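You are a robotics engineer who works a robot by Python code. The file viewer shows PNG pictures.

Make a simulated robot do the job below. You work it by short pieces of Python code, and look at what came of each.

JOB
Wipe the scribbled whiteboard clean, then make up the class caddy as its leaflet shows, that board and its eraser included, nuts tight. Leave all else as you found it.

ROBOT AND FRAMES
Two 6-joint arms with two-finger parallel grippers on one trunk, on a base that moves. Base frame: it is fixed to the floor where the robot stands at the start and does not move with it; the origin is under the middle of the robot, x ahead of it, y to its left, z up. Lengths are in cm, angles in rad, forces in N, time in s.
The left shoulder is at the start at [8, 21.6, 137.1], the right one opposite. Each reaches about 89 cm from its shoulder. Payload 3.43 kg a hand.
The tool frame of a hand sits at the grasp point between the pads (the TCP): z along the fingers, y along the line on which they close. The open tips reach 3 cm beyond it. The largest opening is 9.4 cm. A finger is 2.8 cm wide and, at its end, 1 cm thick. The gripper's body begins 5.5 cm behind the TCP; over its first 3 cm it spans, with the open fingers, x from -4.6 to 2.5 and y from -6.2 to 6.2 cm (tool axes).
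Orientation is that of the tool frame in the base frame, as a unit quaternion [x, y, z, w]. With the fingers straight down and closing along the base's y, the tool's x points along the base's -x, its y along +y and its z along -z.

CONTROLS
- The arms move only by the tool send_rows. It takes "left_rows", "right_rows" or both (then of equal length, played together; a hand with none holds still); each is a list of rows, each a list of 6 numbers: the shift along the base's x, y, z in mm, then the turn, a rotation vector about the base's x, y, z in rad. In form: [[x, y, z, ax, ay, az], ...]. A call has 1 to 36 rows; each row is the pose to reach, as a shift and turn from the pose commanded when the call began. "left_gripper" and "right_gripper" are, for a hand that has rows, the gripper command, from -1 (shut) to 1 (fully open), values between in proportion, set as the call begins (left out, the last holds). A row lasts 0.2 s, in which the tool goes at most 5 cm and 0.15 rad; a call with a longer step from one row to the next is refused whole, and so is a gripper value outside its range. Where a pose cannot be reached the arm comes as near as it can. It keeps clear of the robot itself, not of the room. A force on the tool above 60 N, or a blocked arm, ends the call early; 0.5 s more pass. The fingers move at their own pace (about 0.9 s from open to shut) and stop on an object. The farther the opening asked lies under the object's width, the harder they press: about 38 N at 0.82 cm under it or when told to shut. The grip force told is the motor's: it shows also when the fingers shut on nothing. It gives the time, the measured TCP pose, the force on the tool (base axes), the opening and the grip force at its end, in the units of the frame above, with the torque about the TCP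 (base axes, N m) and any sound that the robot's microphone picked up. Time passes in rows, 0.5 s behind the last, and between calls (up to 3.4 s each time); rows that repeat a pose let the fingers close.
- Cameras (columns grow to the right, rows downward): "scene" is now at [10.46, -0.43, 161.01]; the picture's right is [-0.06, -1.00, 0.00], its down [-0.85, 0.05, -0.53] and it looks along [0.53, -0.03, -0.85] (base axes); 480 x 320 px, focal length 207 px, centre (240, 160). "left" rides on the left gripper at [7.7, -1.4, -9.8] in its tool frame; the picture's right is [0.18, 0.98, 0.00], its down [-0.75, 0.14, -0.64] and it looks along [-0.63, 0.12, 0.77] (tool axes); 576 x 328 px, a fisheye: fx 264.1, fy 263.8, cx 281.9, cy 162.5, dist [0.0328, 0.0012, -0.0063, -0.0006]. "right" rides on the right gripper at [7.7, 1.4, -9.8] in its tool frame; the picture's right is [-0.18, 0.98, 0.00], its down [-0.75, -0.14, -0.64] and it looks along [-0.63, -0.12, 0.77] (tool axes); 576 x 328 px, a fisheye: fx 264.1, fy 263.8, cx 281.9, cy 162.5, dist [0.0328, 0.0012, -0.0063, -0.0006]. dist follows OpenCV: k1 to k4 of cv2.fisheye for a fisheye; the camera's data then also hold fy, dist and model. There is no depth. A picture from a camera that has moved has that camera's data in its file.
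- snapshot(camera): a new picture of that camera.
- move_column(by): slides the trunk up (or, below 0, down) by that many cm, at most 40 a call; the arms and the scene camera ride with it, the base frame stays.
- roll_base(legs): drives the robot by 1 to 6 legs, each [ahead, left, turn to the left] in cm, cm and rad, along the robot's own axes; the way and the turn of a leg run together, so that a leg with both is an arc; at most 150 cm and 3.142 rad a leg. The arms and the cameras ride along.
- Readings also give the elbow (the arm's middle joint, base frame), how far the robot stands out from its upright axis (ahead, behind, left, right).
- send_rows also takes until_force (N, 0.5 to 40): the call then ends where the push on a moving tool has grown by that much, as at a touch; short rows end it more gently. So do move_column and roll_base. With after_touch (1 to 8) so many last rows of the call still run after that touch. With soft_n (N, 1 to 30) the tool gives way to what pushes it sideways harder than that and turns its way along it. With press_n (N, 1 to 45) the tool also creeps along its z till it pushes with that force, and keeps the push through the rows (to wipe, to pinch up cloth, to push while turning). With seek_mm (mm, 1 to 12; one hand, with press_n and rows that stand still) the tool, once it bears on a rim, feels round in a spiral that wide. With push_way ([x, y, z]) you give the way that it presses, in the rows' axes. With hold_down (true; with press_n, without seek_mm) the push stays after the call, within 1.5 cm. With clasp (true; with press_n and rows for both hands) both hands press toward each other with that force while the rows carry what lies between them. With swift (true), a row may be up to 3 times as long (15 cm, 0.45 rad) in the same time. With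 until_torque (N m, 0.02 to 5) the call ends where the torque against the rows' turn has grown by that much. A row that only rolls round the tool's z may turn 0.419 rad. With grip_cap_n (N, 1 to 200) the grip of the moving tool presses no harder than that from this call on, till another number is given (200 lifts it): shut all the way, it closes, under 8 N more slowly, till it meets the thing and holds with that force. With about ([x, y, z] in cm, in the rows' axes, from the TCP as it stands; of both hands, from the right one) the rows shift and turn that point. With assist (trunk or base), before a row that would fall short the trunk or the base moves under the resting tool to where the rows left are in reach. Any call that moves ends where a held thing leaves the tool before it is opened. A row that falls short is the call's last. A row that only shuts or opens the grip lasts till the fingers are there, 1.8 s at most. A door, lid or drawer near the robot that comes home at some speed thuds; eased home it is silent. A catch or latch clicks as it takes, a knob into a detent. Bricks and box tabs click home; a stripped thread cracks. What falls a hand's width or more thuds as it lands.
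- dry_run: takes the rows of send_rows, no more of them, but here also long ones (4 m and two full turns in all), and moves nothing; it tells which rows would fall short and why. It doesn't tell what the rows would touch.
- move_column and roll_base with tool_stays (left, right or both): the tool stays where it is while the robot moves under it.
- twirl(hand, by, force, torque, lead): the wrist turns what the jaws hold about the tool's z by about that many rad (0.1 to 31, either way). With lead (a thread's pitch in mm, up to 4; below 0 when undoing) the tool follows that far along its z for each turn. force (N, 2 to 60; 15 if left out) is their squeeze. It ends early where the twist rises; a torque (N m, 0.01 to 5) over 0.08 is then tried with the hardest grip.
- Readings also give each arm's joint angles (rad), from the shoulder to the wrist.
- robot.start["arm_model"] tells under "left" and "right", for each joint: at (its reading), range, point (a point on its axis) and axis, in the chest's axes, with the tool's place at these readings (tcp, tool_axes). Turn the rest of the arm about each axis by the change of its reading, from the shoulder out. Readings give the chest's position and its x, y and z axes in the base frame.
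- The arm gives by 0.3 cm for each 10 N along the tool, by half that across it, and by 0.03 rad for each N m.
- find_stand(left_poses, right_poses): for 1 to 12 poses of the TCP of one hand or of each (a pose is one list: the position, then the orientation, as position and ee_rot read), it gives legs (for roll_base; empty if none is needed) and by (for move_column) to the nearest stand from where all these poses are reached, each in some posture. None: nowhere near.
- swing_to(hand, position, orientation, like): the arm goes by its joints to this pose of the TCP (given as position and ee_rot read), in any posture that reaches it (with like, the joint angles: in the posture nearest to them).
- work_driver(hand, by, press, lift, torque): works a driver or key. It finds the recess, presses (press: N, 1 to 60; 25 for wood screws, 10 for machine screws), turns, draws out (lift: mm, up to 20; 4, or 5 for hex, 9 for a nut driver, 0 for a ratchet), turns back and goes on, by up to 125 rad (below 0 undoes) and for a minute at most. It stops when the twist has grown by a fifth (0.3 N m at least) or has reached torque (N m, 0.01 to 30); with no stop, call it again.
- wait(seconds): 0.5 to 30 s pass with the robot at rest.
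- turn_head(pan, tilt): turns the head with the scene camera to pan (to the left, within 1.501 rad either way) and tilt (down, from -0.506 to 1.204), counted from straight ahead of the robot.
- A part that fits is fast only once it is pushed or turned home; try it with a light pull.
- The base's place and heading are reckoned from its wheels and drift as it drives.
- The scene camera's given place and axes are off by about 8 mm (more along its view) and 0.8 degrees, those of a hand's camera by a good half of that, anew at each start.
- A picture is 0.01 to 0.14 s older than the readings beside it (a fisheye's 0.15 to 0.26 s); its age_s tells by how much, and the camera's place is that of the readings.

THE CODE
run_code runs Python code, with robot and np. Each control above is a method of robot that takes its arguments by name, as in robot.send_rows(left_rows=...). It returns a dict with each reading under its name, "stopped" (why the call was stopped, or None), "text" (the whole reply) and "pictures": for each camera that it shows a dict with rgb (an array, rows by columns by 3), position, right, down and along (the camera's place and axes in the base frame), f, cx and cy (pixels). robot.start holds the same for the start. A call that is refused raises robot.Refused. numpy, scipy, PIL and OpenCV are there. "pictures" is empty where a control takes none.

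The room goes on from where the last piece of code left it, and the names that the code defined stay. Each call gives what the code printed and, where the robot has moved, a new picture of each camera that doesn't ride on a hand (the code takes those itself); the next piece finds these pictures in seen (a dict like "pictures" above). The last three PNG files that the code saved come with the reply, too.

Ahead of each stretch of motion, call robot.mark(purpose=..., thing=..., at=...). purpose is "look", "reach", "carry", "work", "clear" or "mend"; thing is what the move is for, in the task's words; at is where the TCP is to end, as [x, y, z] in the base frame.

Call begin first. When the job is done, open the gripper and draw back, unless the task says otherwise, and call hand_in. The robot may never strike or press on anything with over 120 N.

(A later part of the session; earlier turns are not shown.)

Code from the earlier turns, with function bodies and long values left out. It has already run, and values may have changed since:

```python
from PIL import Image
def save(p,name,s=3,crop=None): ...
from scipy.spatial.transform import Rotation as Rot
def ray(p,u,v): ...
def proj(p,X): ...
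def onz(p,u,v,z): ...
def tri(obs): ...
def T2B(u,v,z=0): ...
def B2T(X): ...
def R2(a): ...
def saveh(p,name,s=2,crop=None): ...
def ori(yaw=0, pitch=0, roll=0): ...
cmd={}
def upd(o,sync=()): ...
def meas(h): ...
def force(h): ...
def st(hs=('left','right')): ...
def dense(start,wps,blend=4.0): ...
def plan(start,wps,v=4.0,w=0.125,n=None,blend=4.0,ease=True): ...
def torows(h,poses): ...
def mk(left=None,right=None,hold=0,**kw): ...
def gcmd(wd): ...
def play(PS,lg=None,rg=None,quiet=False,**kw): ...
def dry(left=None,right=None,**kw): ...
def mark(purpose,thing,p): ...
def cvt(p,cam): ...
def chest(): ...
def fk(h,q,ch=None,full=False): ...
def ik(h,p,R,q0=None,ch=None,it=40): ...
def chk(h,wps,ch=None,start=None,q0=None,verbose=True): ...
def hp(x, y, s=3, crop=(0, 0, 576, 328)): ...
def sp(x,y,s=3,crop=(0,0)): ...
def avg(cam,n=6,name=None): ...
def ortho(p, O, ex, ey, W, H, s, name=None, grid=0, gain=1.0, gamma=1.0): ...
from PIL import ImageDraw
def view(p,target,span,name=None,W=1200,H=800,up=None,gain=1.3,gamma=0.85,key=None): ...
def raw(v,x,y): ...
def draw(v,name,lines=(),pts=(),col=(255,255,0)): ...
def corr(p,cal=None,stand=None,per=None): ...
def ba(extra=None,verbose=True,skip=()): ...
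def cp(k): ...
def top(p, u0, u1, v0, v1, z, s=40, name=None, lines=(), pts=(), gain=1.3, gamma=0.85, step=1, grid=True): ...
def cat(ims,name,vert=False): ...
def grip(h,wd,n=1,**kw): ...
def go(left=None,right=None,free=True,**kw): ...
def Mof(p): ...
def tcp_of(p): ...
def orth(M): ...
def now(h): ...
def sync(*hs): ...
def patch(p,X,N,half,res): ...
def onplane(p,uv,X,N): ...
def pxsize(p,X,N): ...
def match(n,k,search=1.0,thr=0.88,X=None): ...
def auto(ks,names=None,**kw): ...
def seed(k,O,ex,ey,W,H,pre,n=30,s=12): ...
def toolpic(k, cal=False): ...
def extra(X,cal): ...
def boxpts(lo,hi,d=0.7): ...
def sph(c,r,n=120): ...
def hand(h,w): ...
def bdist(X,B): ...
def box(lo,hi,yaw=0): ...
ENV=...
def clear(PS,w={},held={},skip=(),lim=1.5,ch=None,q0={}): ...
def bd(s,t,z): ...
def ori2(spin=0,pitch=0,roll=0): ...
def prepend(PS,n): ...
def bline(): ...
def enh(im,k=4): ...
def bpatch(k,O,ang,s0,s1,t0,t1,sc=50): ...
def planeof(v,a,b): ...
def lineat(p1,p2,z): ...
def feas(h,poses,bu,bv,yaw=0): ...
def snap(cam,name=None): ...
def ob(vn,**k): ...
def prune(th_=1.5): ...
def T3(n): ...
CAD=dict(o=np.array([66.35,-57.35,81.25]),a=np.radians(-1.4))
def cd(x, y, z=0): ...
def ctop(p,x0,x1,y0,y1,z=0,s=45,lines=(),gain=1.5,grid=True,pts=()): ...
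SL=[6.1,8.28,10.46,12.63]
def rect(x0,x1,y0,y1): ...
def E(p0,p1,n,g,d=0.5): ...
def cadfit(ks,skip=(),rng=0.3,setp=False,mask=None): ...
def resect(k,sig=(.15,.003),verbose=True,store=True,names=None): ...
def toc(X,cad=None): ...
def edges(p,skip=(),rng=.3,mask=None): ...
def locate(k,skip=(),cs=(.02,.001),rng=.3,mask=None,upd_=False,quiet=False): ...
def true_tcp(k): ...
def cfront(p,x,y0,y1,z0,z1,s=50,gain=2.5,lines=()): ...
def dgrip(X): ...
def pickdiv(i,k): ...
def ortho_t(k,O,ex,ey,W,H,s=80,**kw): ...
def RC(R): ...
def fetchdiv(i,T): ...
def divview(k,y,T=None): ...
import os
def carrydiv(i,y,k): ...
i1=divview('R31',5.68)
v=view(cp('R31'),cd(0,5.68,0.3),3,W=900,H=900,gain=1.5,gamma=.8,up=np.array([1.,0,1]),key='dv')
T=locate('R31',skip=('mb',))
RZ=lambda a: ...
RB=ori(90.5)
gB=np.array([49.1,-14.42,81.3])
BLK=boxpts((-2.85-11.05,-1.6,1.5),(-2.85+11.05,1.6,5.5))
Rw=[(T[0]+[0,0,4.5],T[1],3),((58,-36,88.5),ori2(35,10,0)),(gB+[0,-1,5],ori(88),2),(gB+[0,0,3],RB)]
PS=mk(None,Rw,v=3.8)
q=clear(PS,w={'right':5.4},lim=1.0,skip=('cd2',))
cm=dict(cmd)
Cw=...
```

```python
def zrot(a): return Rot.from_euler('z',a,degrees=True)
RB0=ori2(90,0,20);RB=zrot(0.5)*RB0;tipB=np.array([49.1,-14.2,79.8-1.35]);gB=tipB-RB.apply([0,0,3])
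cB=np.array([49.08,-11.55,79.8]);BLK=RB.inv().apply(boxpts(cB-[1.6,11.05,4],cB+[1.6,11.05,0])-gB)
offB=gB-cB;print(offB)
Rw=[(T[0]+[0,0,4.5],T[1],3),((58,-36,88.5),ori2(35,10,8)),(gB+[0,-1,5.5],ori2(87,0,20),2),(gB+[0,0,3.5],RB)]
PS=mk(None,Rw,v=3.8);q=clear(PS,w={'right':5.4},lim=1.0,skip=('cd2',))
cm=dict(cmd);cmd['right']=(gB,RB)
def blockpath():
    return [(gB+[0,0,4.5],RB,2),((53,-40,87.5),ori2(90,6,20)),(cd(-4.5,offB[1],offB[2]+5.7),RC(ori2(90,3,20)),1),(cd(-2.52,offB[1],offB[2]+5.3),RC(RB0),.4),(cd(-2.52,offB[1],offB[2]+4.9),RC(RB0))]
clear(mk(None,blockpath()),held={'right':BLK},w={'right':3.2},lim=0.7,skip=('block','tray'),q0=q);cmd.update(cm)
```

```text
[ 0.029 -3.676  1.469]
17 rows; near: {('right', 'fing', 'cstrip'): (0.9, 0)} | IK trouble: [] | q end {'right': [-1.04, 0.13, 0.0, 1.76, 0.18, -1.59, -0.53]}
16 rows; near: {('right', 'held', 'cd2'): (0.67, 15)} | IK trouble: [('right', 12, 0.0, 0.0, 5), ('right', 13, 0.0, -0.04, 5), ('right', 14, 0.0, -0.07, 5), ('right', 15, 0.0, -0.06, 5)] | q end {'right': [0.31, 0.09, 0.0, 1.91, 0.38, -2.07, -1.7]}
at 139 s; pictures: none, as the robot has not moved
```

```python
RB0=ori(90);RB=ori(90.5);gB=np.array([49.1,-14.42,81.3]);offB=gB-cB
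BLK=RB.inv().apply(boxpts(cB-[1.6,11.05,4],cB+[1.6,11.05,0])-gB)
Rw=[(T[0]+[0,0,4.5],T[1],3),((58,-36,88.5),ori2(35,10,0)),(gB+[0,-1,5],ori(88),2),(gB+[0,0,3],RB)]
PS=mk(None,Rw,v=3.8)
mark('reach','blue marker block (step 4)',gB)
play(prepend(PS,3),rg=2.0*0+5.2) if False else None
play({'right':[cmd['right']]*3+PS['right'][:3]},rg=2.0,quiet=True) if False else None
clear(prepend(PS,3),w={'right':5.2},lim=0.6,skip=('cd2',))
```

```text
20 rows; near: {('right', 'fing', 'caddy'): (0.18, 2), ('right', 'fing', 'cstrip'): (0.27, 2)} | IK trouble: [] | q end {'right': [-1.13, 0.32, 0.0, 1.52, 0.0, -1.84, -0.47]}
at 139 s; pictures: none, as the robot has not moved
```

```python
play(prepend(PS,2),rg=5.2)
pr=avg('right',3,'R32');ps=avg('scene',4,'S32')
top(cp('R32'),45,53,-25,2,79.8,55,'a',gain=1.8,pts=[cB])
view(cp('S32'),cd(3,0,0),38,'b',W=1200,H=800);saveh(pr,'r.png',2);print(true_tcp('R32')[0])
```

```text
right p [ 52.01 -22.6   87.04] z [ 0.054  0.015 -0.998] y [-0.934  0.353 -0.045] F [ 0.3 -0.6  0.3] Tq [-0.02 -0.06  0.03] w 5.25 gf 0.0 q [-0.99  0.16  0.    1.83 -0.04 -1.95 -0.25]
t 143.6 stopped None chest [ 20.7 -34.2 133. ] ["right hand out of reach, approached as far as the arm can: row 15 (row 15: the arm would meet the robot's body; short by 1.1 cm and 0.052 rad)", "right joints allow a turn about the tool's z of: [3.142, -2.618]"]
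[ 52.07  -22.578  86.978]
at 144 s; pictures: scene, a.png, b.png, r.png
```

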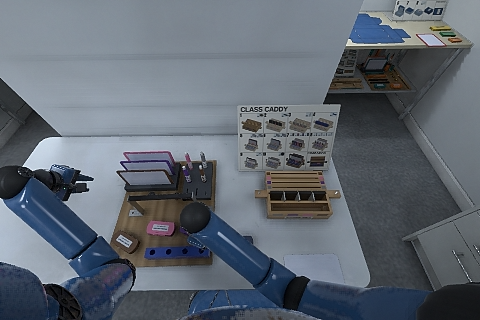

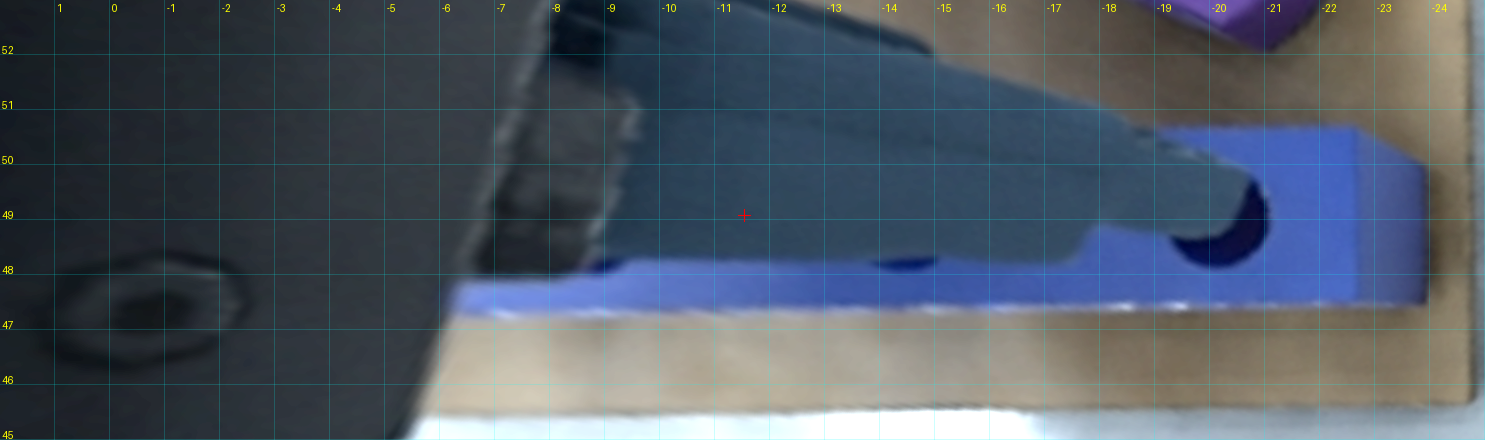

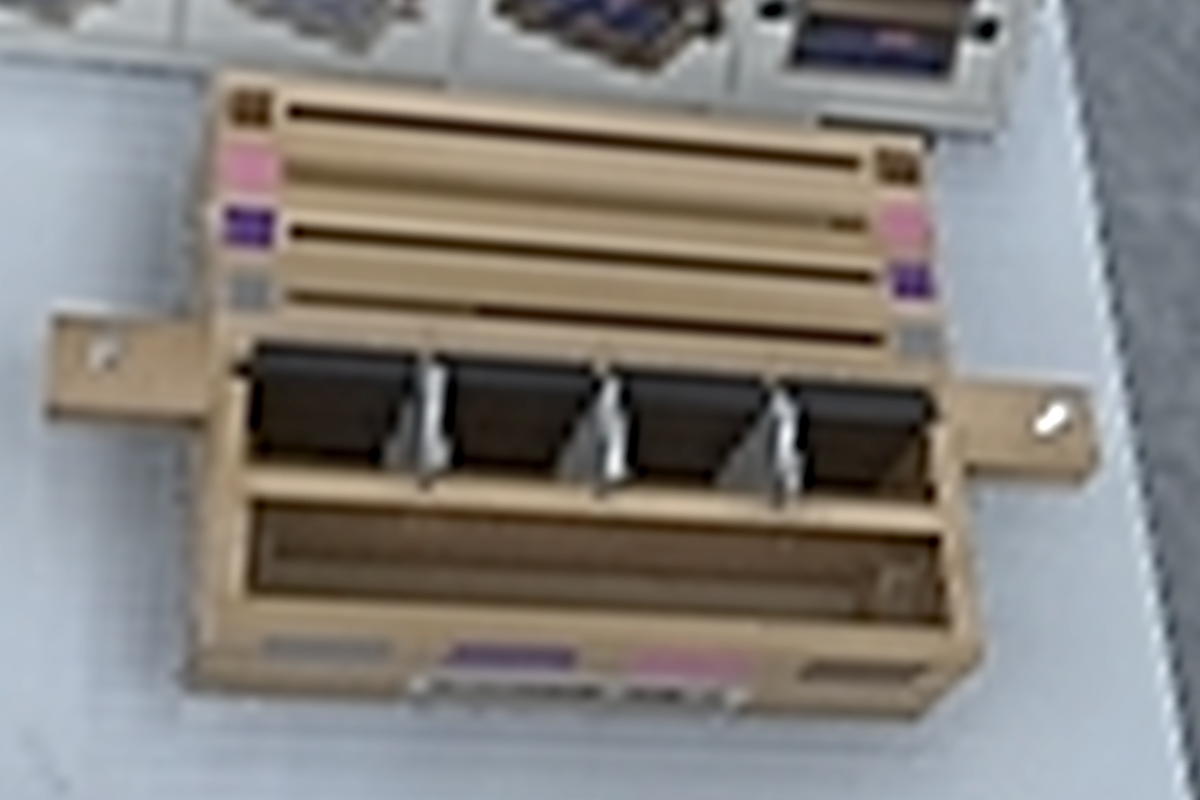

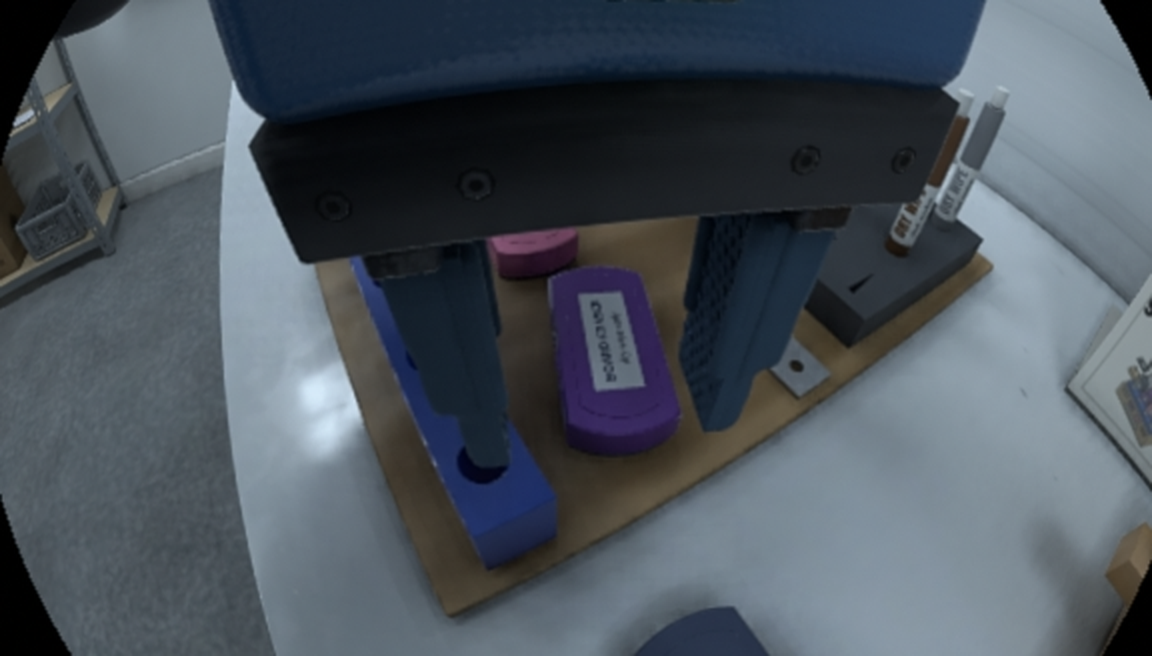

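```python
def dryPS(PS,start=None):
    # dry run of planned poses; with start: a long first row leads there
    PS={h:(ps if len(ps)<=35 else [ps[int(i)] for i in np.linspace(0,len(ps)-1,35)]) for h,ps in PS.items()}
    o=robot.dry_run(**{h+'_rows':torows(h,ps) for h,ps in PS.items()});print('dry:',o['text'][:420]);return 'every row is in reach' in o['text']
sync()
gB=np.array([49.0,-8.72,81.3]);offB=gB-cB
BLK=RB.inv().apply(boxpts(cB-[1.6,11.05,4],cB+[1.6,11.05,0])-gB)
Lw=[((58,10,92.5),ori2(78,20,0),5),(gB+[0.6,1.5,5],ori2(88,4,0),2),(gB+[0,0,3],RB)]
Rw=[((52,-40,89),ori2(40,14,0),6),((49,-68,91),ori(14,30))]
PS=mk(Lw,Rw,v=3.6);q=clear(PS,w={'left':5.2},lim=1.0);dryPS(PS)
cm=dict(cmd);cmd['left']=(gB,RB);cmd['right']=PS['right'][-1]
def blockpath():
    return [(gB+[0,0,4.2],RB,2),((55,-32,86.7),ori2(90,3,0),8),(cd(-5.0,offB[1]+1,offB[2]+5.7),RC(ori(90)),1),(cd(-2.52,offB[1],offB[2]+5.4),RC(RB0),.4),(cd(-2.52,offB[1],offB[2]+4.9),RC(RB0))]
PC=mk(blockpath());clear(PC,held={'left':BLK},w={'left':3.2},lim=0.7,skip=('block','tray'),q0=q);cmd.update(cm)
dryPS({'left':PS['left'][::2]+[(gB,RB)]+PC['left'],'right':PS['right'][::2]+[PS['right'][-1]]*(1+len(PC['left']))})
```

```text
15 rows; near: {} | IK trouble: [] | q end {'left': [0.23, -0.41, 0.0, 2.3, 0.0, -1.89, 1.37], 'right': [0.91, -0.45, 0.0, 2.45, 0.49, -1.76, -1.02]}
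dry: right hand would fall short: row 12, 13, 14, 15 (row 12: the arm would meet the robot's body; short by 2.8 cm and 0.052 rad; no clear posture reaches the last pose from here; it does with the base 0.0 cm ahead and 10.0 to the left; it does with the tool turned by [-0.471, -0.105, -0.192] rad about the base axes; with assist the robot looks for a place from which the rows are in reach)
16 rows; near: {('left', 'held', 'cd1'): (0.66, 15), ('left', 'held', 'cd2'): (0.62, 15)} | IK trouble: [('left', 8, 0.0, 0.02, 5), ('left', 9, 0.0, 0.01, 5)] | q end {'left': [-0.85, 0.56, 0.0, 1.25, -0.0, -1.81, 2.42]}
dry: right hand would fall short: row 7, 8, 9, 10, 11, 12, 13, 14, 15, 16, 17, 18, 19, 20, 21, 22, 23, 24, 25 (row 7: the arm would meet the robot's body; short by 6.3 cm and 0.122 rad; no clear posture reaches the last pose from here; it does with the base 0.0 cm ahead and 10.0 to the left; it does with the tool turned by [-0.471, -0.105, -0.192] rad about the base axes; with assist the robot looks for a place from which
at 144 s; pictures: scene
```

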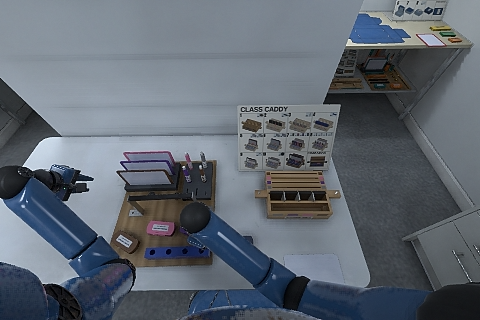

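```python
Rw=[((52,-40,89),ori2(40,14,0),6),((53,-61,90),ori(0,27))]
PS=mk(Lw,Rw,v=3.6);q=clear(PS,w={'left':5.2},lim=1.0);ok=dryPS(PS)
cm=dict(cmd);cmd['left']=(gB,RB);cmd['right']=PS['right'][-1]
def blockpath():
    return [(gB+[0,0,4.2],RB,2),((55,-32,86.4),ori2(90,4,0),8),(cd(-5.5,offB[1]+1,offB[2]+5.5),RC(ori(90)),1),(cd(-2.52,offB[1],offB[2]+5.3),RC(RB0),.4),(cd(-2.52,offB[1],offB[2]+4.8),RC(RB0))]
PC=mk(blockpath());clear(PC,held={'left':BLK},w={'left':3.2},lim=0.7,skip=('block','tray'),q0=q);cmd.update(cm)
ok2=dryPS({'left':PS['left'][::2]+[(gB,RB)]+PC['left'],'right':PS['right'][::2]+[PS['right'][-1]]*(1+len(PC['left']))})
if ok and ok2:
    mark('reach','blue marker block (step 4)',gB)
    play(PS,lg=5.2)
    pl=avg('left',3,'L33');top(cp('L33'),45,53,-25,2,79.8,55,'a',gain=1.8,pts=[cB]);print(true_tcp('L33')[0])
```

```text
13 rows; near: {} | IK trouble: [] | q end {'left': [0.23, -0.41, 0.0, 2.3, 0.0, -1.89, 1.37], 'right': [0.29, -0.51, 0.0, 2.47, 0.14, -1.51, -0.29]}
dry: every row is in reach
16 rows; near: {'hands': (2.37, 11), ('left', 'held', 'cd1'): (0.66, 15), ('left', 'held', 'cd2'): (0.62, 15)} | IK trouble: [] | q end {'left': [-0.85, 0.56, 0.0, 1.24, -0.0, -1.8, 2.42]}
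dry: every row is in reach
left p [49.1  -8.58 84.32] z [-0.     0.006 -1.   ] y [-1.    -0.016  0.   ] F [-0.1  0.2 -0.2] Tq [-0.02  0.01  0.02] w 5.19 gf 0.1 q [ 0.23 -0.41  0.    2.3  -0.   -1.89  1.37]
right p [ 53.1  -61.12  90.19] z [ 0.46   0.001 -0.888] y [-0.001  1.     0.001] F [-0.3  0.6 -0.3] Tq [0. 0. 0.] w 5.25 gf 0.1 q [ 0.3  -0.51  0.    2.48  0.15 -1.51 -0.3 ]
t 146.5 stopped None chest [ 20.7 -34.2 133. ] ["left joints allow a turn about the tool's z of: [4.363, -1.571]", "right joints allow a turn about the tool's z of: [3.316, -2.618]"]
[49.13  -8.61  84.414]
at 147 s; pictures: scene, a.png
```

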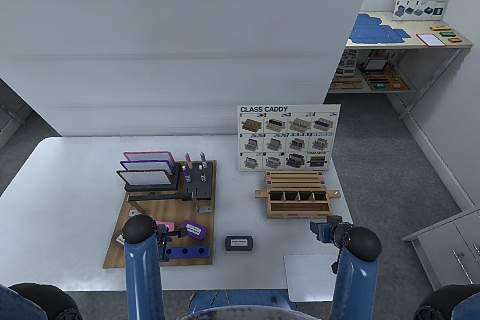

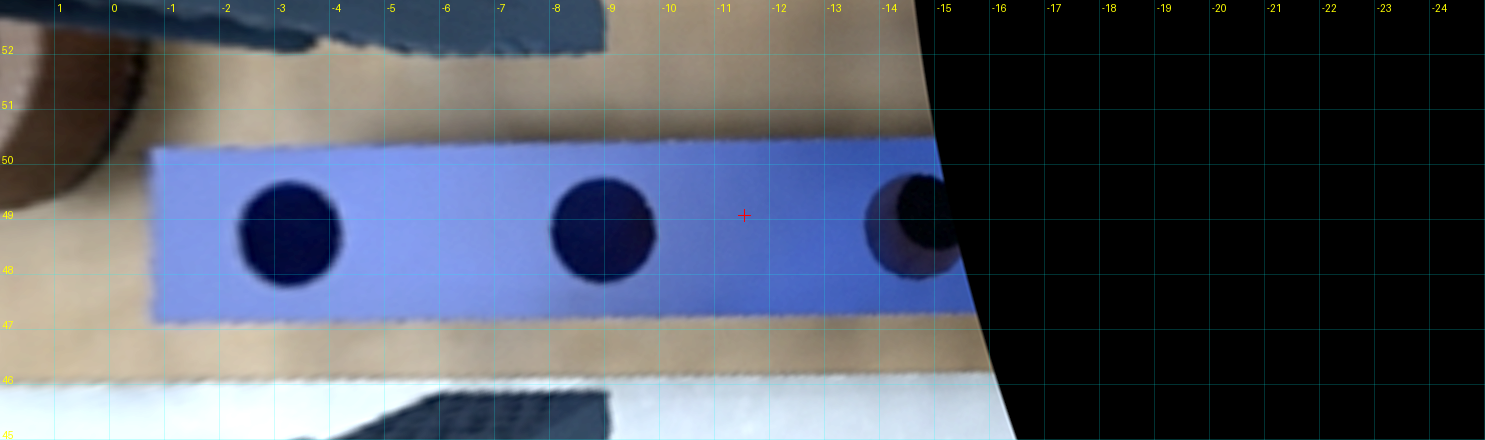

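```python
cmd['left']=true_tcp('L33')
go([((48.82,-8.97,81.35),ori(90.7))],free=False,v=1.5,quiet=True)
grip('left',0)
pl=avg('left',3,'L34')
def ttop(k,z,x0,x1,y0,y1,s=70,gain=1.8):
    # plane z of the tool frame, seen from behind; picture right = +x, up = -y
    p=toolpic(k,True);im=Image.fromarray(ortho(p,(x0,y0,z),(1,0,0),(0,1,0),x1-x0,y1-y0,s,gain=gain,gamma=.85));dr=ImageDraw.Draw(im,'RGBA')
    for x in np.arange(np.ceil(x0),x1): a=(x-x0)*s-.5;dr.line([(a,0),(a,im.height)],fill=(0,255,255,70));dr.text((a+2,2),'%g'%x,fill=(255,255,0))
    for y in np.arange(np.ceil(y0),y1): a=(y-y0)*s-.5;dr.line([(0,a),(im.width,a)],fill=(0,255,255,70));dr.text((2,a-10),'%g'%y,fill=(255,255,0))
    return im
ttop('L34',1.55,-8,7.5,-3,3,90).save('a.png');print(true_tcp('L34')[0])
```

```text
left p [48.77 -8.83 81.18] z [ 0.001 -0.002 -1.   ] y [-1.    -0.012 -0.001] F [-0.  -0.4 -0.3] Tq [0.03 0.04 0.02] w 3.2 gf 37.9 q [ 0.23 -0.43  0.    2.22  0.   -1.79  1.38]
t 149.0 stopped None chest [ 20.7 -34.2 133. ] ['left_mean force: [0.11, -0.12, -0.19]', 'right_mean force: [0.22, 0.06, -0.13]', "left joints allow a turn about the tool's z of: [4.363, -1.571]"]
[48.836 -9.01  81.248]
at 149 s; pictures: scene, a.png
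```

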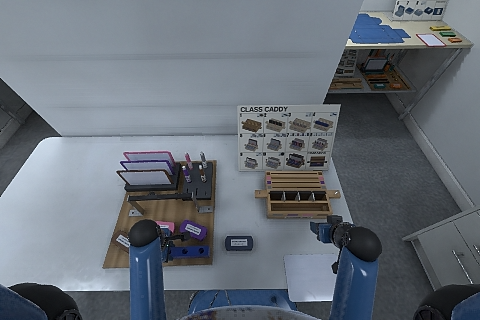

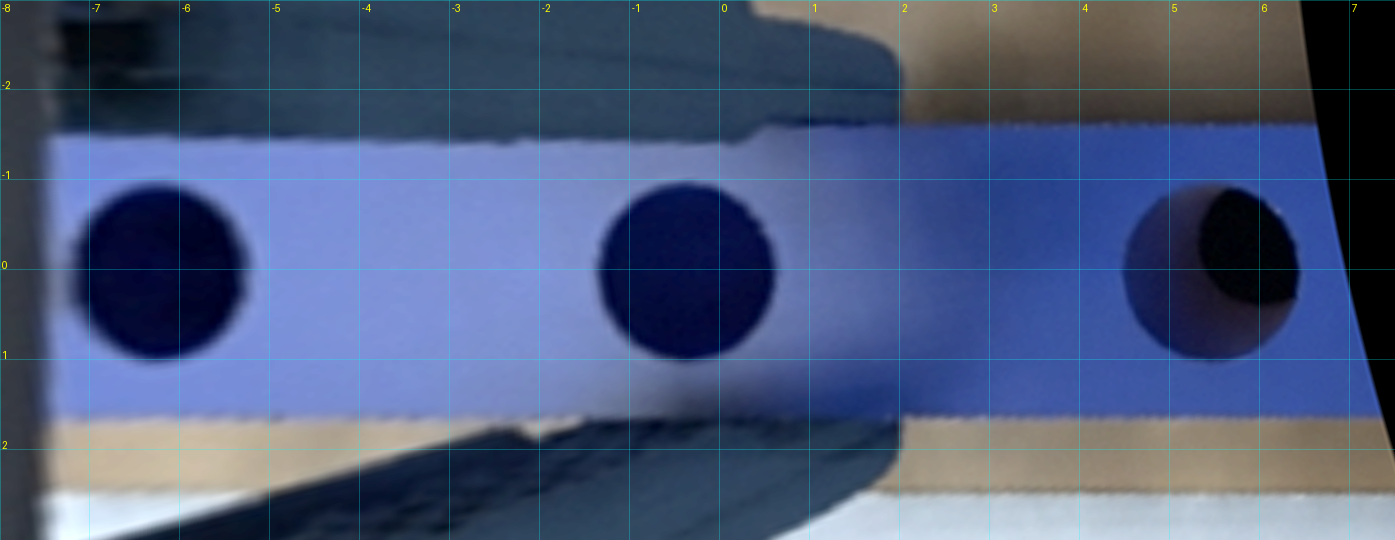

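```python
cmd['left']=true_tcp('L34');gB=cmd['left'][0];offB=np.array([0,2.68,1.26])
BLK=boxpts((2.68-11.05,-1.6,1.26),(2.68+11.05,1.6,5.3))
PC=mk(blockpath(),v=3.3);PC['left']+=[(cd(-2.52,2.68,z),RC(RB0)) for z in (5.85,5.75)]
clear(PC,held={'left':BLK},w={'left':3.2},lim=0.7,skip=('block','tray'))
mark('carry','blue marker block into the front pocket (step 4)',cd(-2.5,2.68,3.1))
play(PC);del ENV['block']
pl=avg('left',4,'L35');pr=avg('right',4,'R35')
TL=locate('L35',skip=('mb',));TR=locate('R35',skip=('mb',))
def rep(T,R0_): print('tcp in caddy',toc(T[0])[0].round(3),'rot err',(Rot.from_euler('z',-CAD['a'])*T[1]*R0_.inv()).as_rotvec().round(4))
rep(TL,RB0)
cfront(cp('R35'),-4.1,-14,14,-2,7,55,gain=1.6).save('a.png');ttop('L35',1.26,-8,7.5,-3,3,70).save('b.png');saveh(pl,'l.png',2)
```

```text
21 rows; near: {'hands': (2.23, 13), ('left', 'held', 'caddy'): (0.45, 20)} | IK trouble: [] | q end {'left': [-0.86, 0.56, 0.0, 1.22, 0.0, -1.79, 2.42]}
left p [ 63.82 -54.25  86.88] z [ 0. -0. -1.] y [-1.     0.023  0.   ] F [ 0.3 -0.  -1.3] Tq [ 0.03 -0.    0.01] w 3.2 gf 38.2 q [-0.85  0.55  0.    1.24  0.   -1.79  2.42]
t 153.6 stopped None chest [ 20.8 -34.3 133. ] ["left joints allow a turn about the tool's z of: [5.411, -0.524]"]
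L35 edges 135 static 16 cad 2 med [np.float64(0.21), np.float64(0.31), np.float64(1.41)] dpos [0.02 0.05 0.02] drot [ 0.001 -0.    -0.   ] dcad [ 0.01 -0.01] -0.02
R35 edges 65 static 13 cad 10 med [np.float64(0.23), np.float64(0.2), np.float64(0.15)] dpos [ 0.07  0.02 -0.01] drot [ 0.001  0.    -0.001] dcad [-0.  0.] 0.01
tcp in caddy [-2.505  2.842  5.737] rot err [0.001 0.002 0.003]
at 154 s; pictures: scene, a.png, b.png, l.png
```

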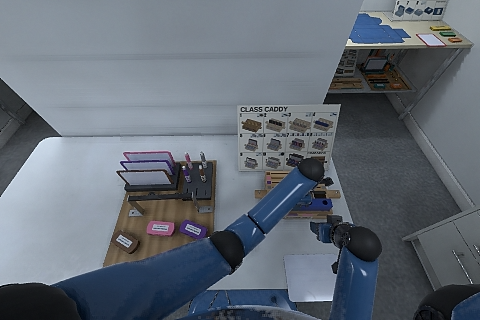

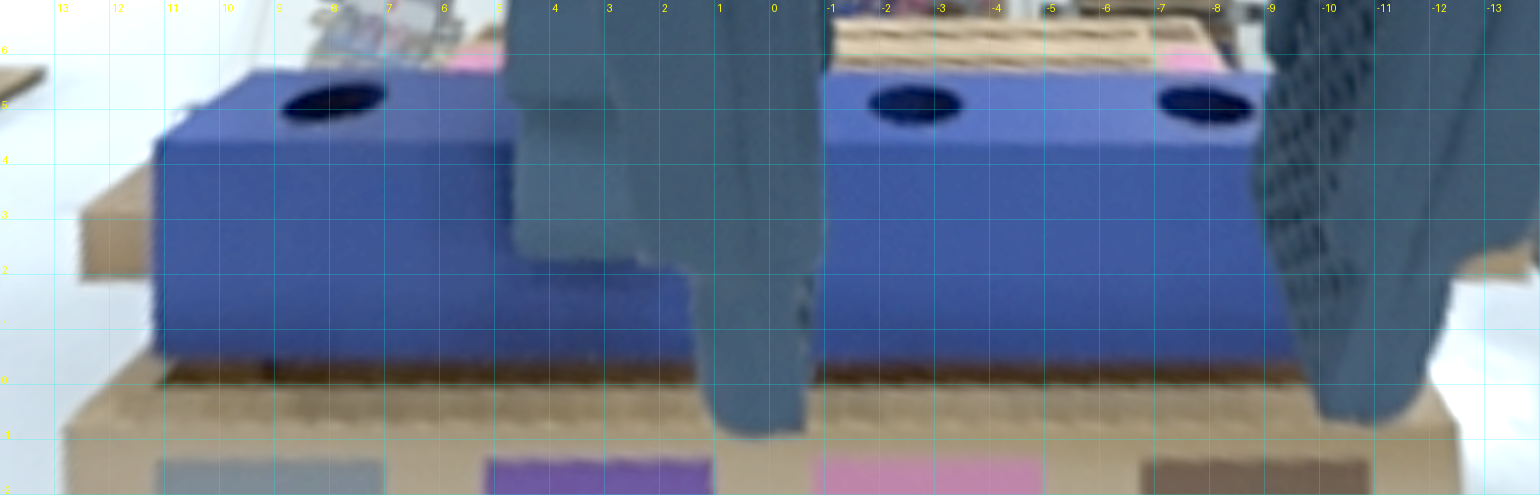

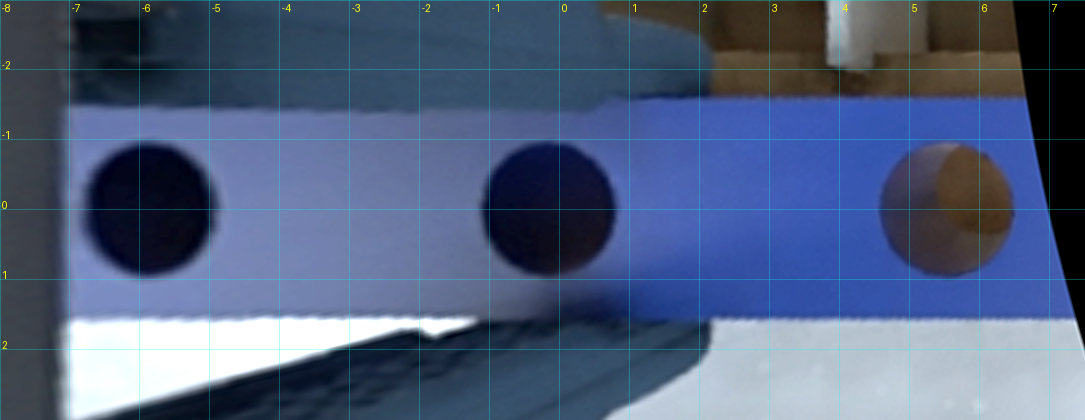

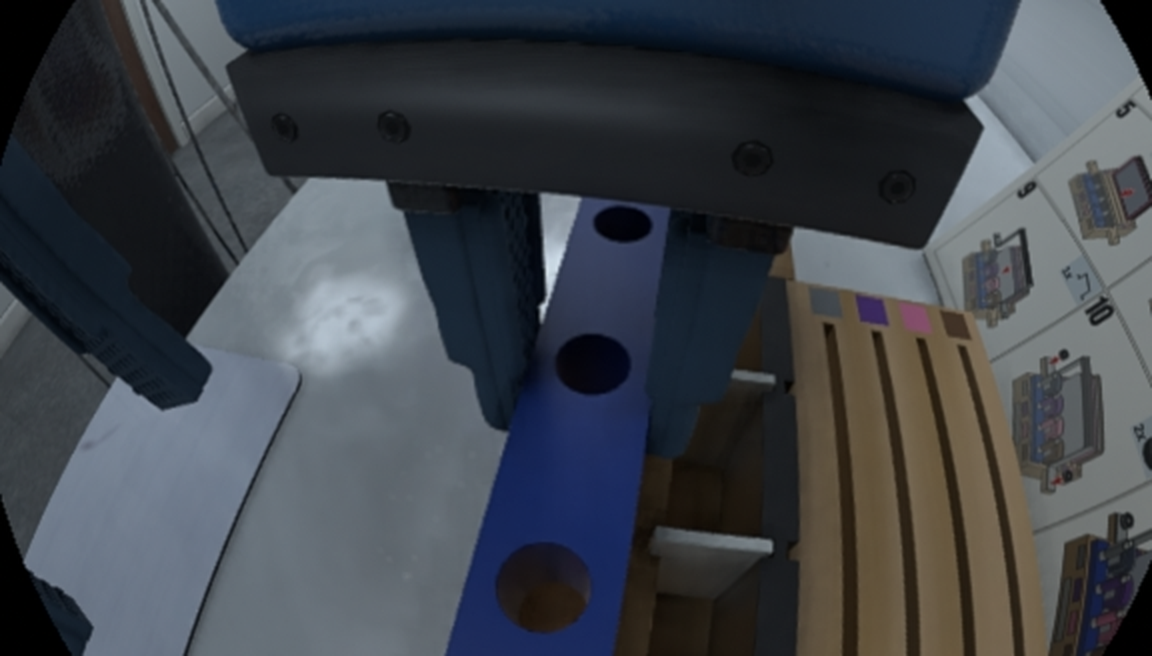

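```python
cmd['left']=TL
go([(cd(-2.51,2.71,5.7),TL[1],0),(cd(-2.51,2.71,3.15),TL[1])],free=False,v=0.35,until_force=3)
pl=avg('left',3,'L36');pr=avg('right',3,'R36');TL=locate('L36',skip=('mb','fp'));TR=locate('R36',skip=('mb','fp'));rep(TL,RB0)
cfront(cp('R36'),-4.1,-14,14,-2,6,45,gain=1.6).save('a.png')
```

```text
left p [ 63.74 -54.53  84.47] z [ 0. -0. -1.] y [-1.     0.025  0.   ] F [ 0.8  0.3 -1.2] Tq [ 0.03 -0.    0.03] w 3.2 gf 38.0 q [-0.86  0.55  0.    1.16  0.   -1.71  2.42]
t 156.0 stopped None chest [ 20.7 -34.3 133. ] ["left joints allow a turn about the tool's z of: [5.411, -0.524]"]
L36 edges 139 static 12 cad 0 med [np.float64(0.18), np.float64(0.27), None] dpos [ 0.1  -0.01 -0.04] drot [-0. -0. -0.] dcad [ 0. -0.] -0.03
R36 edges 68 static 11 cad 11 med [np.float64(0.32), np.float64(0.14), np.float64(0.14)] dpos [ 0.08  0.02 -0.01] drot [ 0.001 -0.    -0.   ] dcad [-0. -0.] 0.01
tcp in caddy [-2.473  2.64   3.117] rot err [-0.001  0.001  0.001]
at 156 s; pictures: scene, a.png
```

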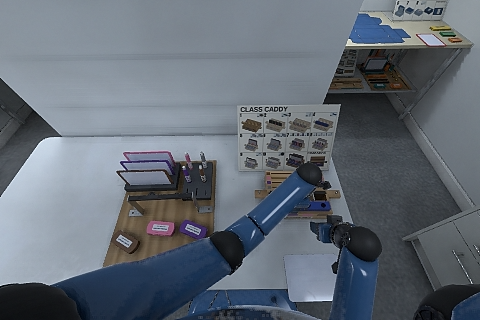

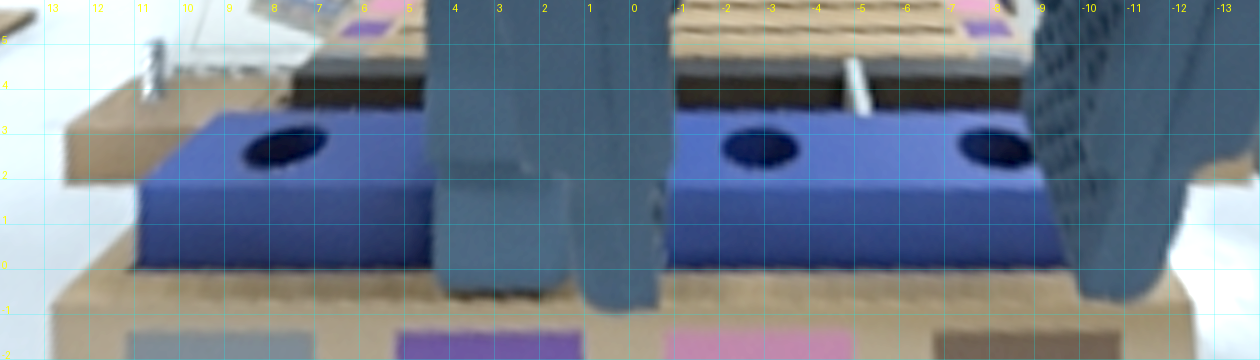

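```python
ENV['cblock']=(cd(-2.49,0,0),np.array([1.6,11.05,1.55]),RZ(CAD['a']))
RBo=ori2(90,0,-21)
BU={'bBr':76.9,'bPu':81.3,'bPi':85.7}
def bgrip(n): return np.array([BU[n],4.27,89.8-1.85])-RBo.apply([0,0,3])
offBo=bgrip('bBr')-[76.9,4.27,89.8];print(offBo)
BRD=RBo.inv().apply(boxpts((-.17,-9.8,-14),(.17,9.8,0),1.0)-offBo)
cmd['left']=TL
Lw=[(TL[0]+[0,0,6],TL[1],3),((70,-30,95),ori2(90,16,-8),8),((75.5,-2,98),ori2(90,14,-19),4),(bgrip('bBr')+[0,0,4.2],RBo)]
PS=mk(Lw,v=3.8);q=clear(PS,w={'left':4.2},lim=1.0);ok=dryPS(PS)
cm=dict(cmd);cmd['left']=(bgrip('bBr'),RBo)
def hoverB(i,z): return cd(SL[i],offBo[1],14+z+offBo[2])
g=bgrip('bBr')
Cw=[(g+[0,0,4.5],RBo,1.2),((73,3,97),ori2(90,2,-21),2),((72.5,-27,99),ori2(90,5,-21),5),(hoverB(3,2.6)+[-1.5,4,0],RC(ori2(90,1,-21)),3),(hoverB(3,1.8),RC(RBo),.4),(hoverB(3,0.6),RC(RBo))]
PC=mk(Cw);clear(PC,held={'left':BRD},w={'left':.3},lim=1.0,skip=('bBr','tray'),q0=q);cmd.update(cm)
```

```text
[0.    1.075 0.951]
20 rows; near: {('left', 'fing', 'cblock'): (0.48, 0), 'hands': (4.63, 0)} | IK trouble: [('left', 12, 0.0, 0.02, 5), ('left', 13, 0.0, -0.01, 5), ('left', 14, 0.0, -0.03, 5), ('left', 15, 0.0, -0.04, 5)] | q end {'left': [0.51, 0.6, 0.0, 1.37, 0.38, -2.12, 1.25]}
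dry: left hand would fall short: row 15, 16, 17, 18, 19, 20 (row 15: joint 5 at its end (1 is at the shoulder); short by 3.7 cm and 0.035 rad; the last pose is in reach with the trunk moved by 5.0 cm; with assist the robot looks for a place from which the rows are in reach)
20 rows; near: {('left', 'held', 'brack'): (-1.55, 0), ('left', 'held', 'caddy'): (0.6, 19)} | IK trouble: [('left', 0, 0.0, -0.04, 5), ('left', 1, 0.0, -0.11, 5), ('left', 2, 0.0, -0.2, 5), ('left', 3, 0.0, -0.22, 5)] | q end {'left': [-0.61, 0.87, 0.0, 0.93, 0.3, -1.58, 2.21]}
at 156 s; pictures: scene
```

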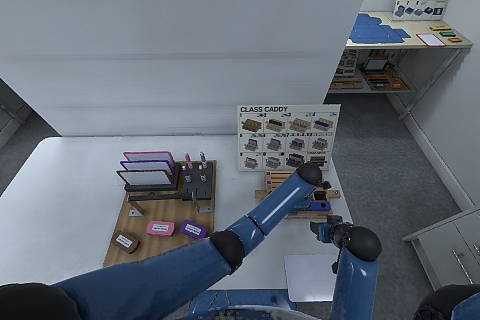

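```python
c,C=chest()
def okpose(h,p,R,cz,q0,dv=0):
    q,e,m,j=ik(h,p,R,q0,(np.array([c[0],c[1]+dv,cz]),C));return e<0.05 and m>0.03 and q[3]>0.45
q0=np.array([0,.6,0,1.2,0,-1.8,1.6])
for n,i in (('bBr',3),('bPi',2),('bPu',1)):
  print(n)
  for lean in (0,10,20):
    for off in (0,3,6):
        R=ori2(90,0,-lean);o_=np.array([0,off,-1.85])-R.apply([0,0,3])
        a=[cz for cz in range(124,146,2) if all(okpose('left',np.array([BU[n],4.27,89.8+dz])+o_,R,cz,q0) for dz in (0,3.5))]
        b=[cz for cz in range(124,146,2) if all(okpose('left',cd(SL[i],0,z)+o_,RC(R),cz,q0) for z in (9,15))]
        print('  lean',lean,'off',off,'pick',(a[0],a[-1]) if a else None,'place',(b[0],b[-1]) if b else None)
```

```text
bBr
  lean 0 off 0 pick (138, 144) place None
  lean 0 off 3 pick (136, 144) place (124, 130)
  lean 0 off 6 pick (136, 144) place (126, 136)
  lean 10 off 0 pick (138, 144) place (124, 132)
  lean 10 off 3 pick (138, 144) place (124, 138)
  lean 10 off 6 pick (136, 144) place (126, 140)
  lean 20 off 0 pick (138, 144) place (124, 138)
  lean 20 off 3 pick (138, 144) place (124, 140)
  lean 20 off 6 pick (138, 144) place (124, 144)
bPi
  lean 0 off 0 pick (130, 144) place (124, 130)
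  lean 0 off 3 pick (128, 142) place (126, 136)
  lean 0 off 6 pick (126, 140) place (130, 140)
  lean 10 off 0 pick (130, 142) place (124, 136)
  lean 10 off 3 pick (128, 138) place (124, 140)
  lean 10 off 6 pick (126, 136) place (128, 144)
  lean 20 off 0 pick (130, 138) place (124, 140)
  lean 20 off 3 pick (128, 134) place (124, 144)
  lean 20 off 6 pick (126, 130) place (124, 144)
bPu
  lean 0 off 0 pick (134, 144) place (126, 134)
  lean 0 off 3 pick (134, 144) place (128, 140)
  lean 0 off 6 pick (132, 144) place (132, 144)
  lean 10 off 0 pick (134, 144) place (124, 140)
  lean 10 off 3 pick (134, 144) place (128, 144)
  lean 10 off 6 pick (132, 144) place (130, 144)
  lean 20 off 0 pick (134, 144) place (124, 144)
  lean 20 off 3 pick (134, 142) place (124, 144)
  lean 20 off 6 pick (132, 140) place (126, 144)
at 156 s; pictures: none, as the robot has not moved
```

```python
RBo=ori2(90,0,-10)
def bgrip(n,off=3.0): return np.array([BU[n],4.27+off,89.8-2.0])-RBo.apply([0,0,3])
offBo=bgrip('bBr')-[76.9,4.27,89.8];print(offBo)
BRD=RBo.inv().apply(boxpts((-.17,-9.8,-14),(.17,9.8,0),1.0)-offBo)
ch2=(c+[0,0,5.5],C);cm=dict(cmd)
cmd['left']=(TL[0]+[0,0,5.5],TL[1]);cmd['right']=(cmd['right'][0]+[0,0,5.5],cmd['right'][1])
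g=bgrip('bBr')
Lw=[((70,-30,96),ori2(90,12,-5),8),((76.5,1,97),ori2(90,7,-10),3),(g+[0,0,3.6],RBo)]
PS=mk(Lw,v=3.8);q=clear(PS,w={'left':3.0},lim=1.0,ch=ch2)
cmd['left']=(g,RBo)
Cw=[(g+[0,0,3.8],RBo,0.6),((74.0,5,95.0),ori2(90,6,-10),1.5),((72.5,-22,96),ori2(90,8,-10),5),((73,-36,100.5),ori2(90,10,-10),4),(hoverB(3,3.0)+[-1.5,3,0],RC(ori2(90,1,-10)),2),(hoverB(3,1.8),RC(RBo),.4),(hoverB(3,0.6),RC(RBo))]
PC=mk(Cw);clear(PC,held={'left':BRD},w={'left':.3},lim=1.0,skip=('bBr','tray'),q0=q,ch=ch2);cmd.update(cm)
```

```text
[0.    3.521 0.954]
20 rows; near: {'hands': (4.64, 0)} | IK trouble: [] | q end {'left': [0.49, 0.55, 0.0, 1.3, 0.17, -1.92, 1.15]}
20 rows; near: {('left', 'held', 'brack'): (-1.56, 0), ('left', 'held', 'caddy'): (0.6, 19)} | IK trouble: [] | q end {'left': [-0.62, 0.9, 0.0, 0.73, 0.14, -1.53, 2.19]}
at 156 s; pictures: none, as the robot has not moved
```

```python
mark('clear','blue marker block',TL[0]+[0,0,5.5])
cmd['left']=TL;grip('left',4.3,quiet=True)
o=robot.move_column(by=5.5);upd(o);sync()
pr=avg('right',3,'R37')
PS=mk(Lw,v=3.8)
if dryPS(PS):
    mark('reach','brown whiteboard (step 5)',g)
    play(PS,lg=2.4)
    pl=avg('left',3,'L38');pr=avg('right',3,'R38');ps=avg('scene',3,'S38')
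    locate('R38',skip=('mb','fp'));cfront(cp('R38'),-4.1,-14,14,-2,6,45,gain=1.6).save('a.png')
    top(cp('L38'),73,88,-8,17,89.8,45,'b',gain=1.8);saveh(pl,'l.png',2)
```

```text
dry: every row is in reach
left p [77.    7.85 94.36] z [-0.001 -0.18  -0.984] y [-1.     0.009 -0.001] F [-0.3 -0.3  0.5] Tq [-0.01 -0.01 -0.01] w 2.39 gf 0.0 q [ 0.49  0.55  0.    1.3   0.17 -1.92  1.14]
t 162.4 stopped None chest [ 20.8 -34.3 138.3] ["left joints allow a turn about the tool's z of: [4.014, -1.745]"]
R38 edges 152 static 20 cad 10 med [np.float64(0.25), np.float64(0.15), np.float64(0.18)] dpos [ 0.14  0.01 -0.05] drot [ 0.    -0.     0.001] dcad [-0.01  0.  ] 0.0
at 162 s; pictures: scene, a.png, b.png, l.png
```

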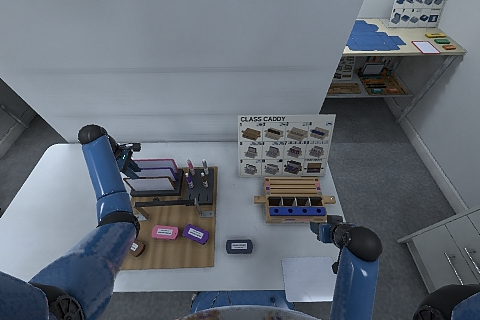

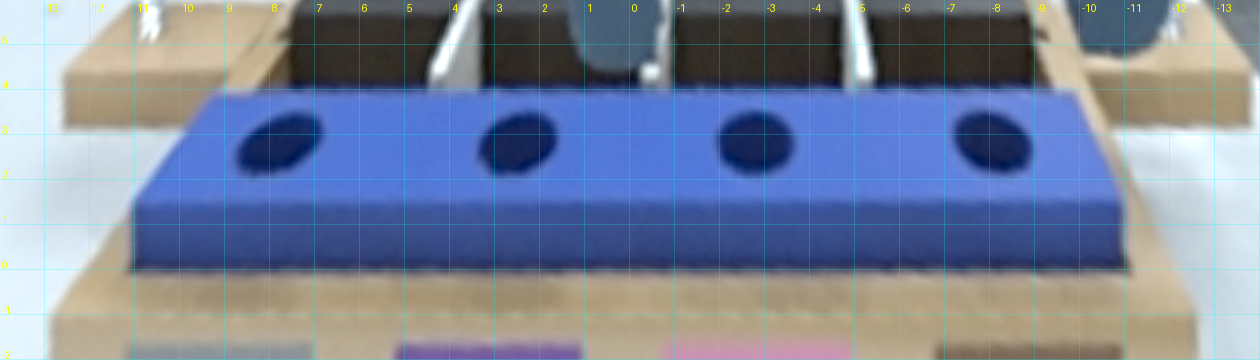

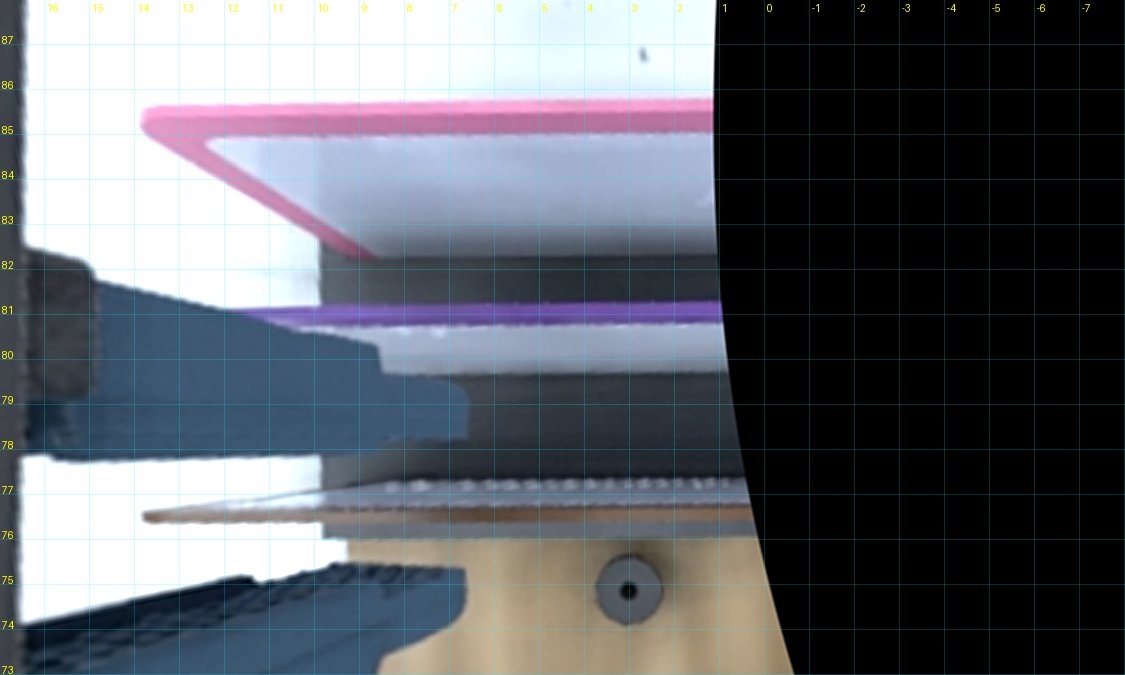

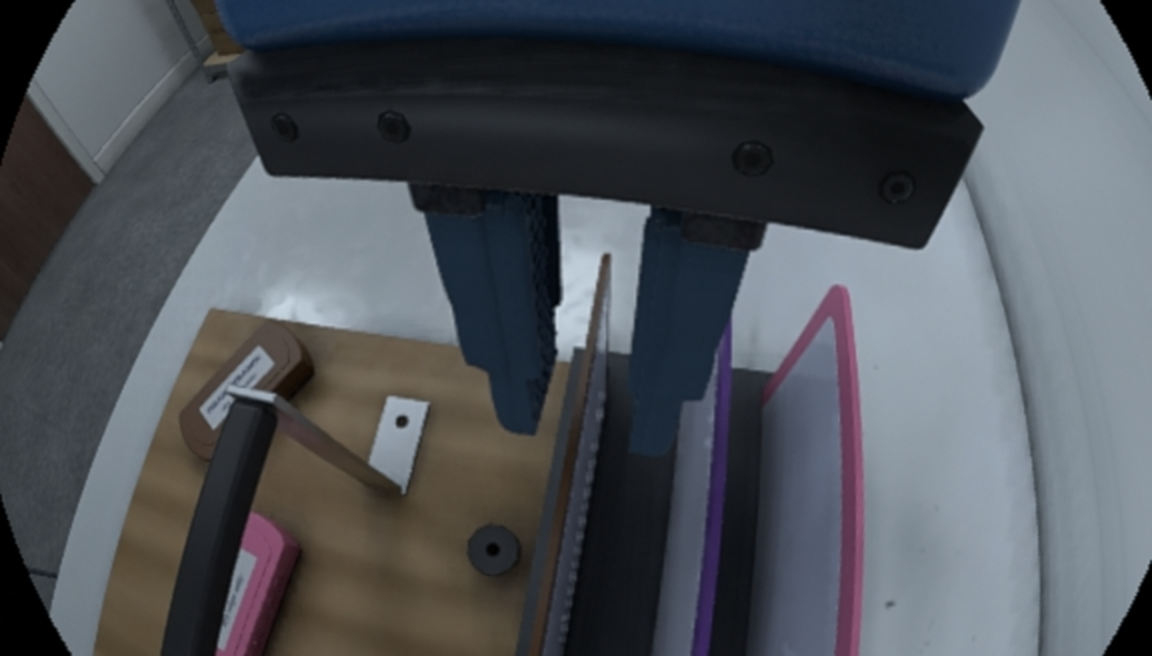

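```python
cmd['left']=true_tcp('L38');print(cmd['left'][0])
BU={'bBr':76.56,'bPu':81.0,'bPi':85.45}
g=bgrip('bBr')+[0,-0.15,0];Rg=zrot(0.4)*RBo
go([(g,Rg)],free=False,v=1.6,quiet=True)
grip('left',0)
pl=avg('left',3,'L39');T=true_tcp('L39');print(T[0],g)
cmd['left']=T;g=T[0]
def boardpath(i,g,Rg):
    return [(g+[0,0,3.8],Rg,0.6),((73.7,5,95.0),ori2(90,6,-10),1.5),((72.3,-22,96),ori2(90,8,-10),5),((73,-36,100.5),ori2(90,10,-10),4),(hoverB(i,3.0)+[-1.5,3,0],RC(ori2(90,1,-10)),2),(hoverB(i,1.8),RC(RBo),.4),(hoverB(i,1.0),RC(RBo))]
PC=mk(boardpath(3,g,Rg),v=3.3);PC['left']+=[(hoverB(3,z),RC(RBo)) for z in (.75,.6)]
clear(PC,held={'left':BRD},w={'left':.3},lim=1.0,skip=('bBr','tray','brack'));dryPS(PC)
```

```text
[77.015  7.867 94.376]
left p [76.52  7.59 90.74] z [ 0.004 -0.17  -0.985] y [-1.    -0.011 -0.002] F [0.2 0.1 0.2] Tq [-0.02 -0.05  0.01] w 0.2 gf 37.4 q [ 0.49  0.51  0.    1.25  0.16 -1.83  1.15]
t 164.6 stopped None chest [ 20.8 -34.3 138.3] ['left_mean force: [-0.08, 0.43, -0.37]', 'right_mean force: [-0.1, 0.12, -0.02]', "left joints allow a turn about the tool's z of: [4.014, -1.745]"]
[76.383  7.508 90.72 ] [76.56   7.641 90.754]
25 rows; near: {('left', 'held', 'caddy'): (0.6, 24)} | IK trouble: [] | q end {'left': [-0.63, 0.89, 0.0, 0.75, 0.14, -1.54, 2.19]}
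dry: every row is in reach
at 165 s; pictures: scene
```

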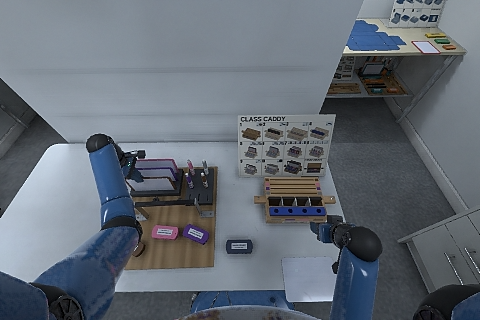

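```python
mark('carry','brown whiteboard into the back slot (step 5)',hoverB(3,-5))
play(PC);del ENV['bBr']
pl=avg('left',4,'L40');pr=avg('right',4,'R40')
TL=locate('L40',skip=('mb','fp','mp'));TR=locate('R40',skip=('mb','fp'));rep(TL,RBo)
cfront(cp('R40'),SL[3]-.15,-13,13,-2,16,50,gain=1.4).save('a.png');saveh(pl,'l.png',2)
```

```text
left p [ 79.25 -54.02  96.92] z [-0.004 -0.168 -0.986] y [-1.     0.025  0.   ] F [ 0.2  0.3 -0.2] Tq [ 0.05  0.05 -0.02] w 0.2 gf 38.2 q [-0.62  0.9   0.    0.73  0.14 -1.53  2.2 ]
t 170.0 stopped None chest [ 20.8 -34.3 138.3] ["left joints allow a turn about the tool's z of: [5.061, -0.698]"]
L40 edges 98 static 36 cad 0 med [np.float64(0.2), np.float64(0.3), None] dpos [ 0.06 -0.04 -0.06] drot [-0.001  0.    -0.   ] dcad [ 0.01 -0.  ] -0.0
R40 edges 147 static 11 cad 11 med [np.float64(0.23), np.float64(0.09), np.float64(0.14)] dpos [ 0.12  0.02 -0.04] drot [ 0.    -0.     0.001] dcad [-0. -0.] -0.0
tcp in caddy [12.903  3.439 15.561] rot err [ 0.006 -0.002  0.004]
at 170 s; pictures: scene, a.png, l.png
```

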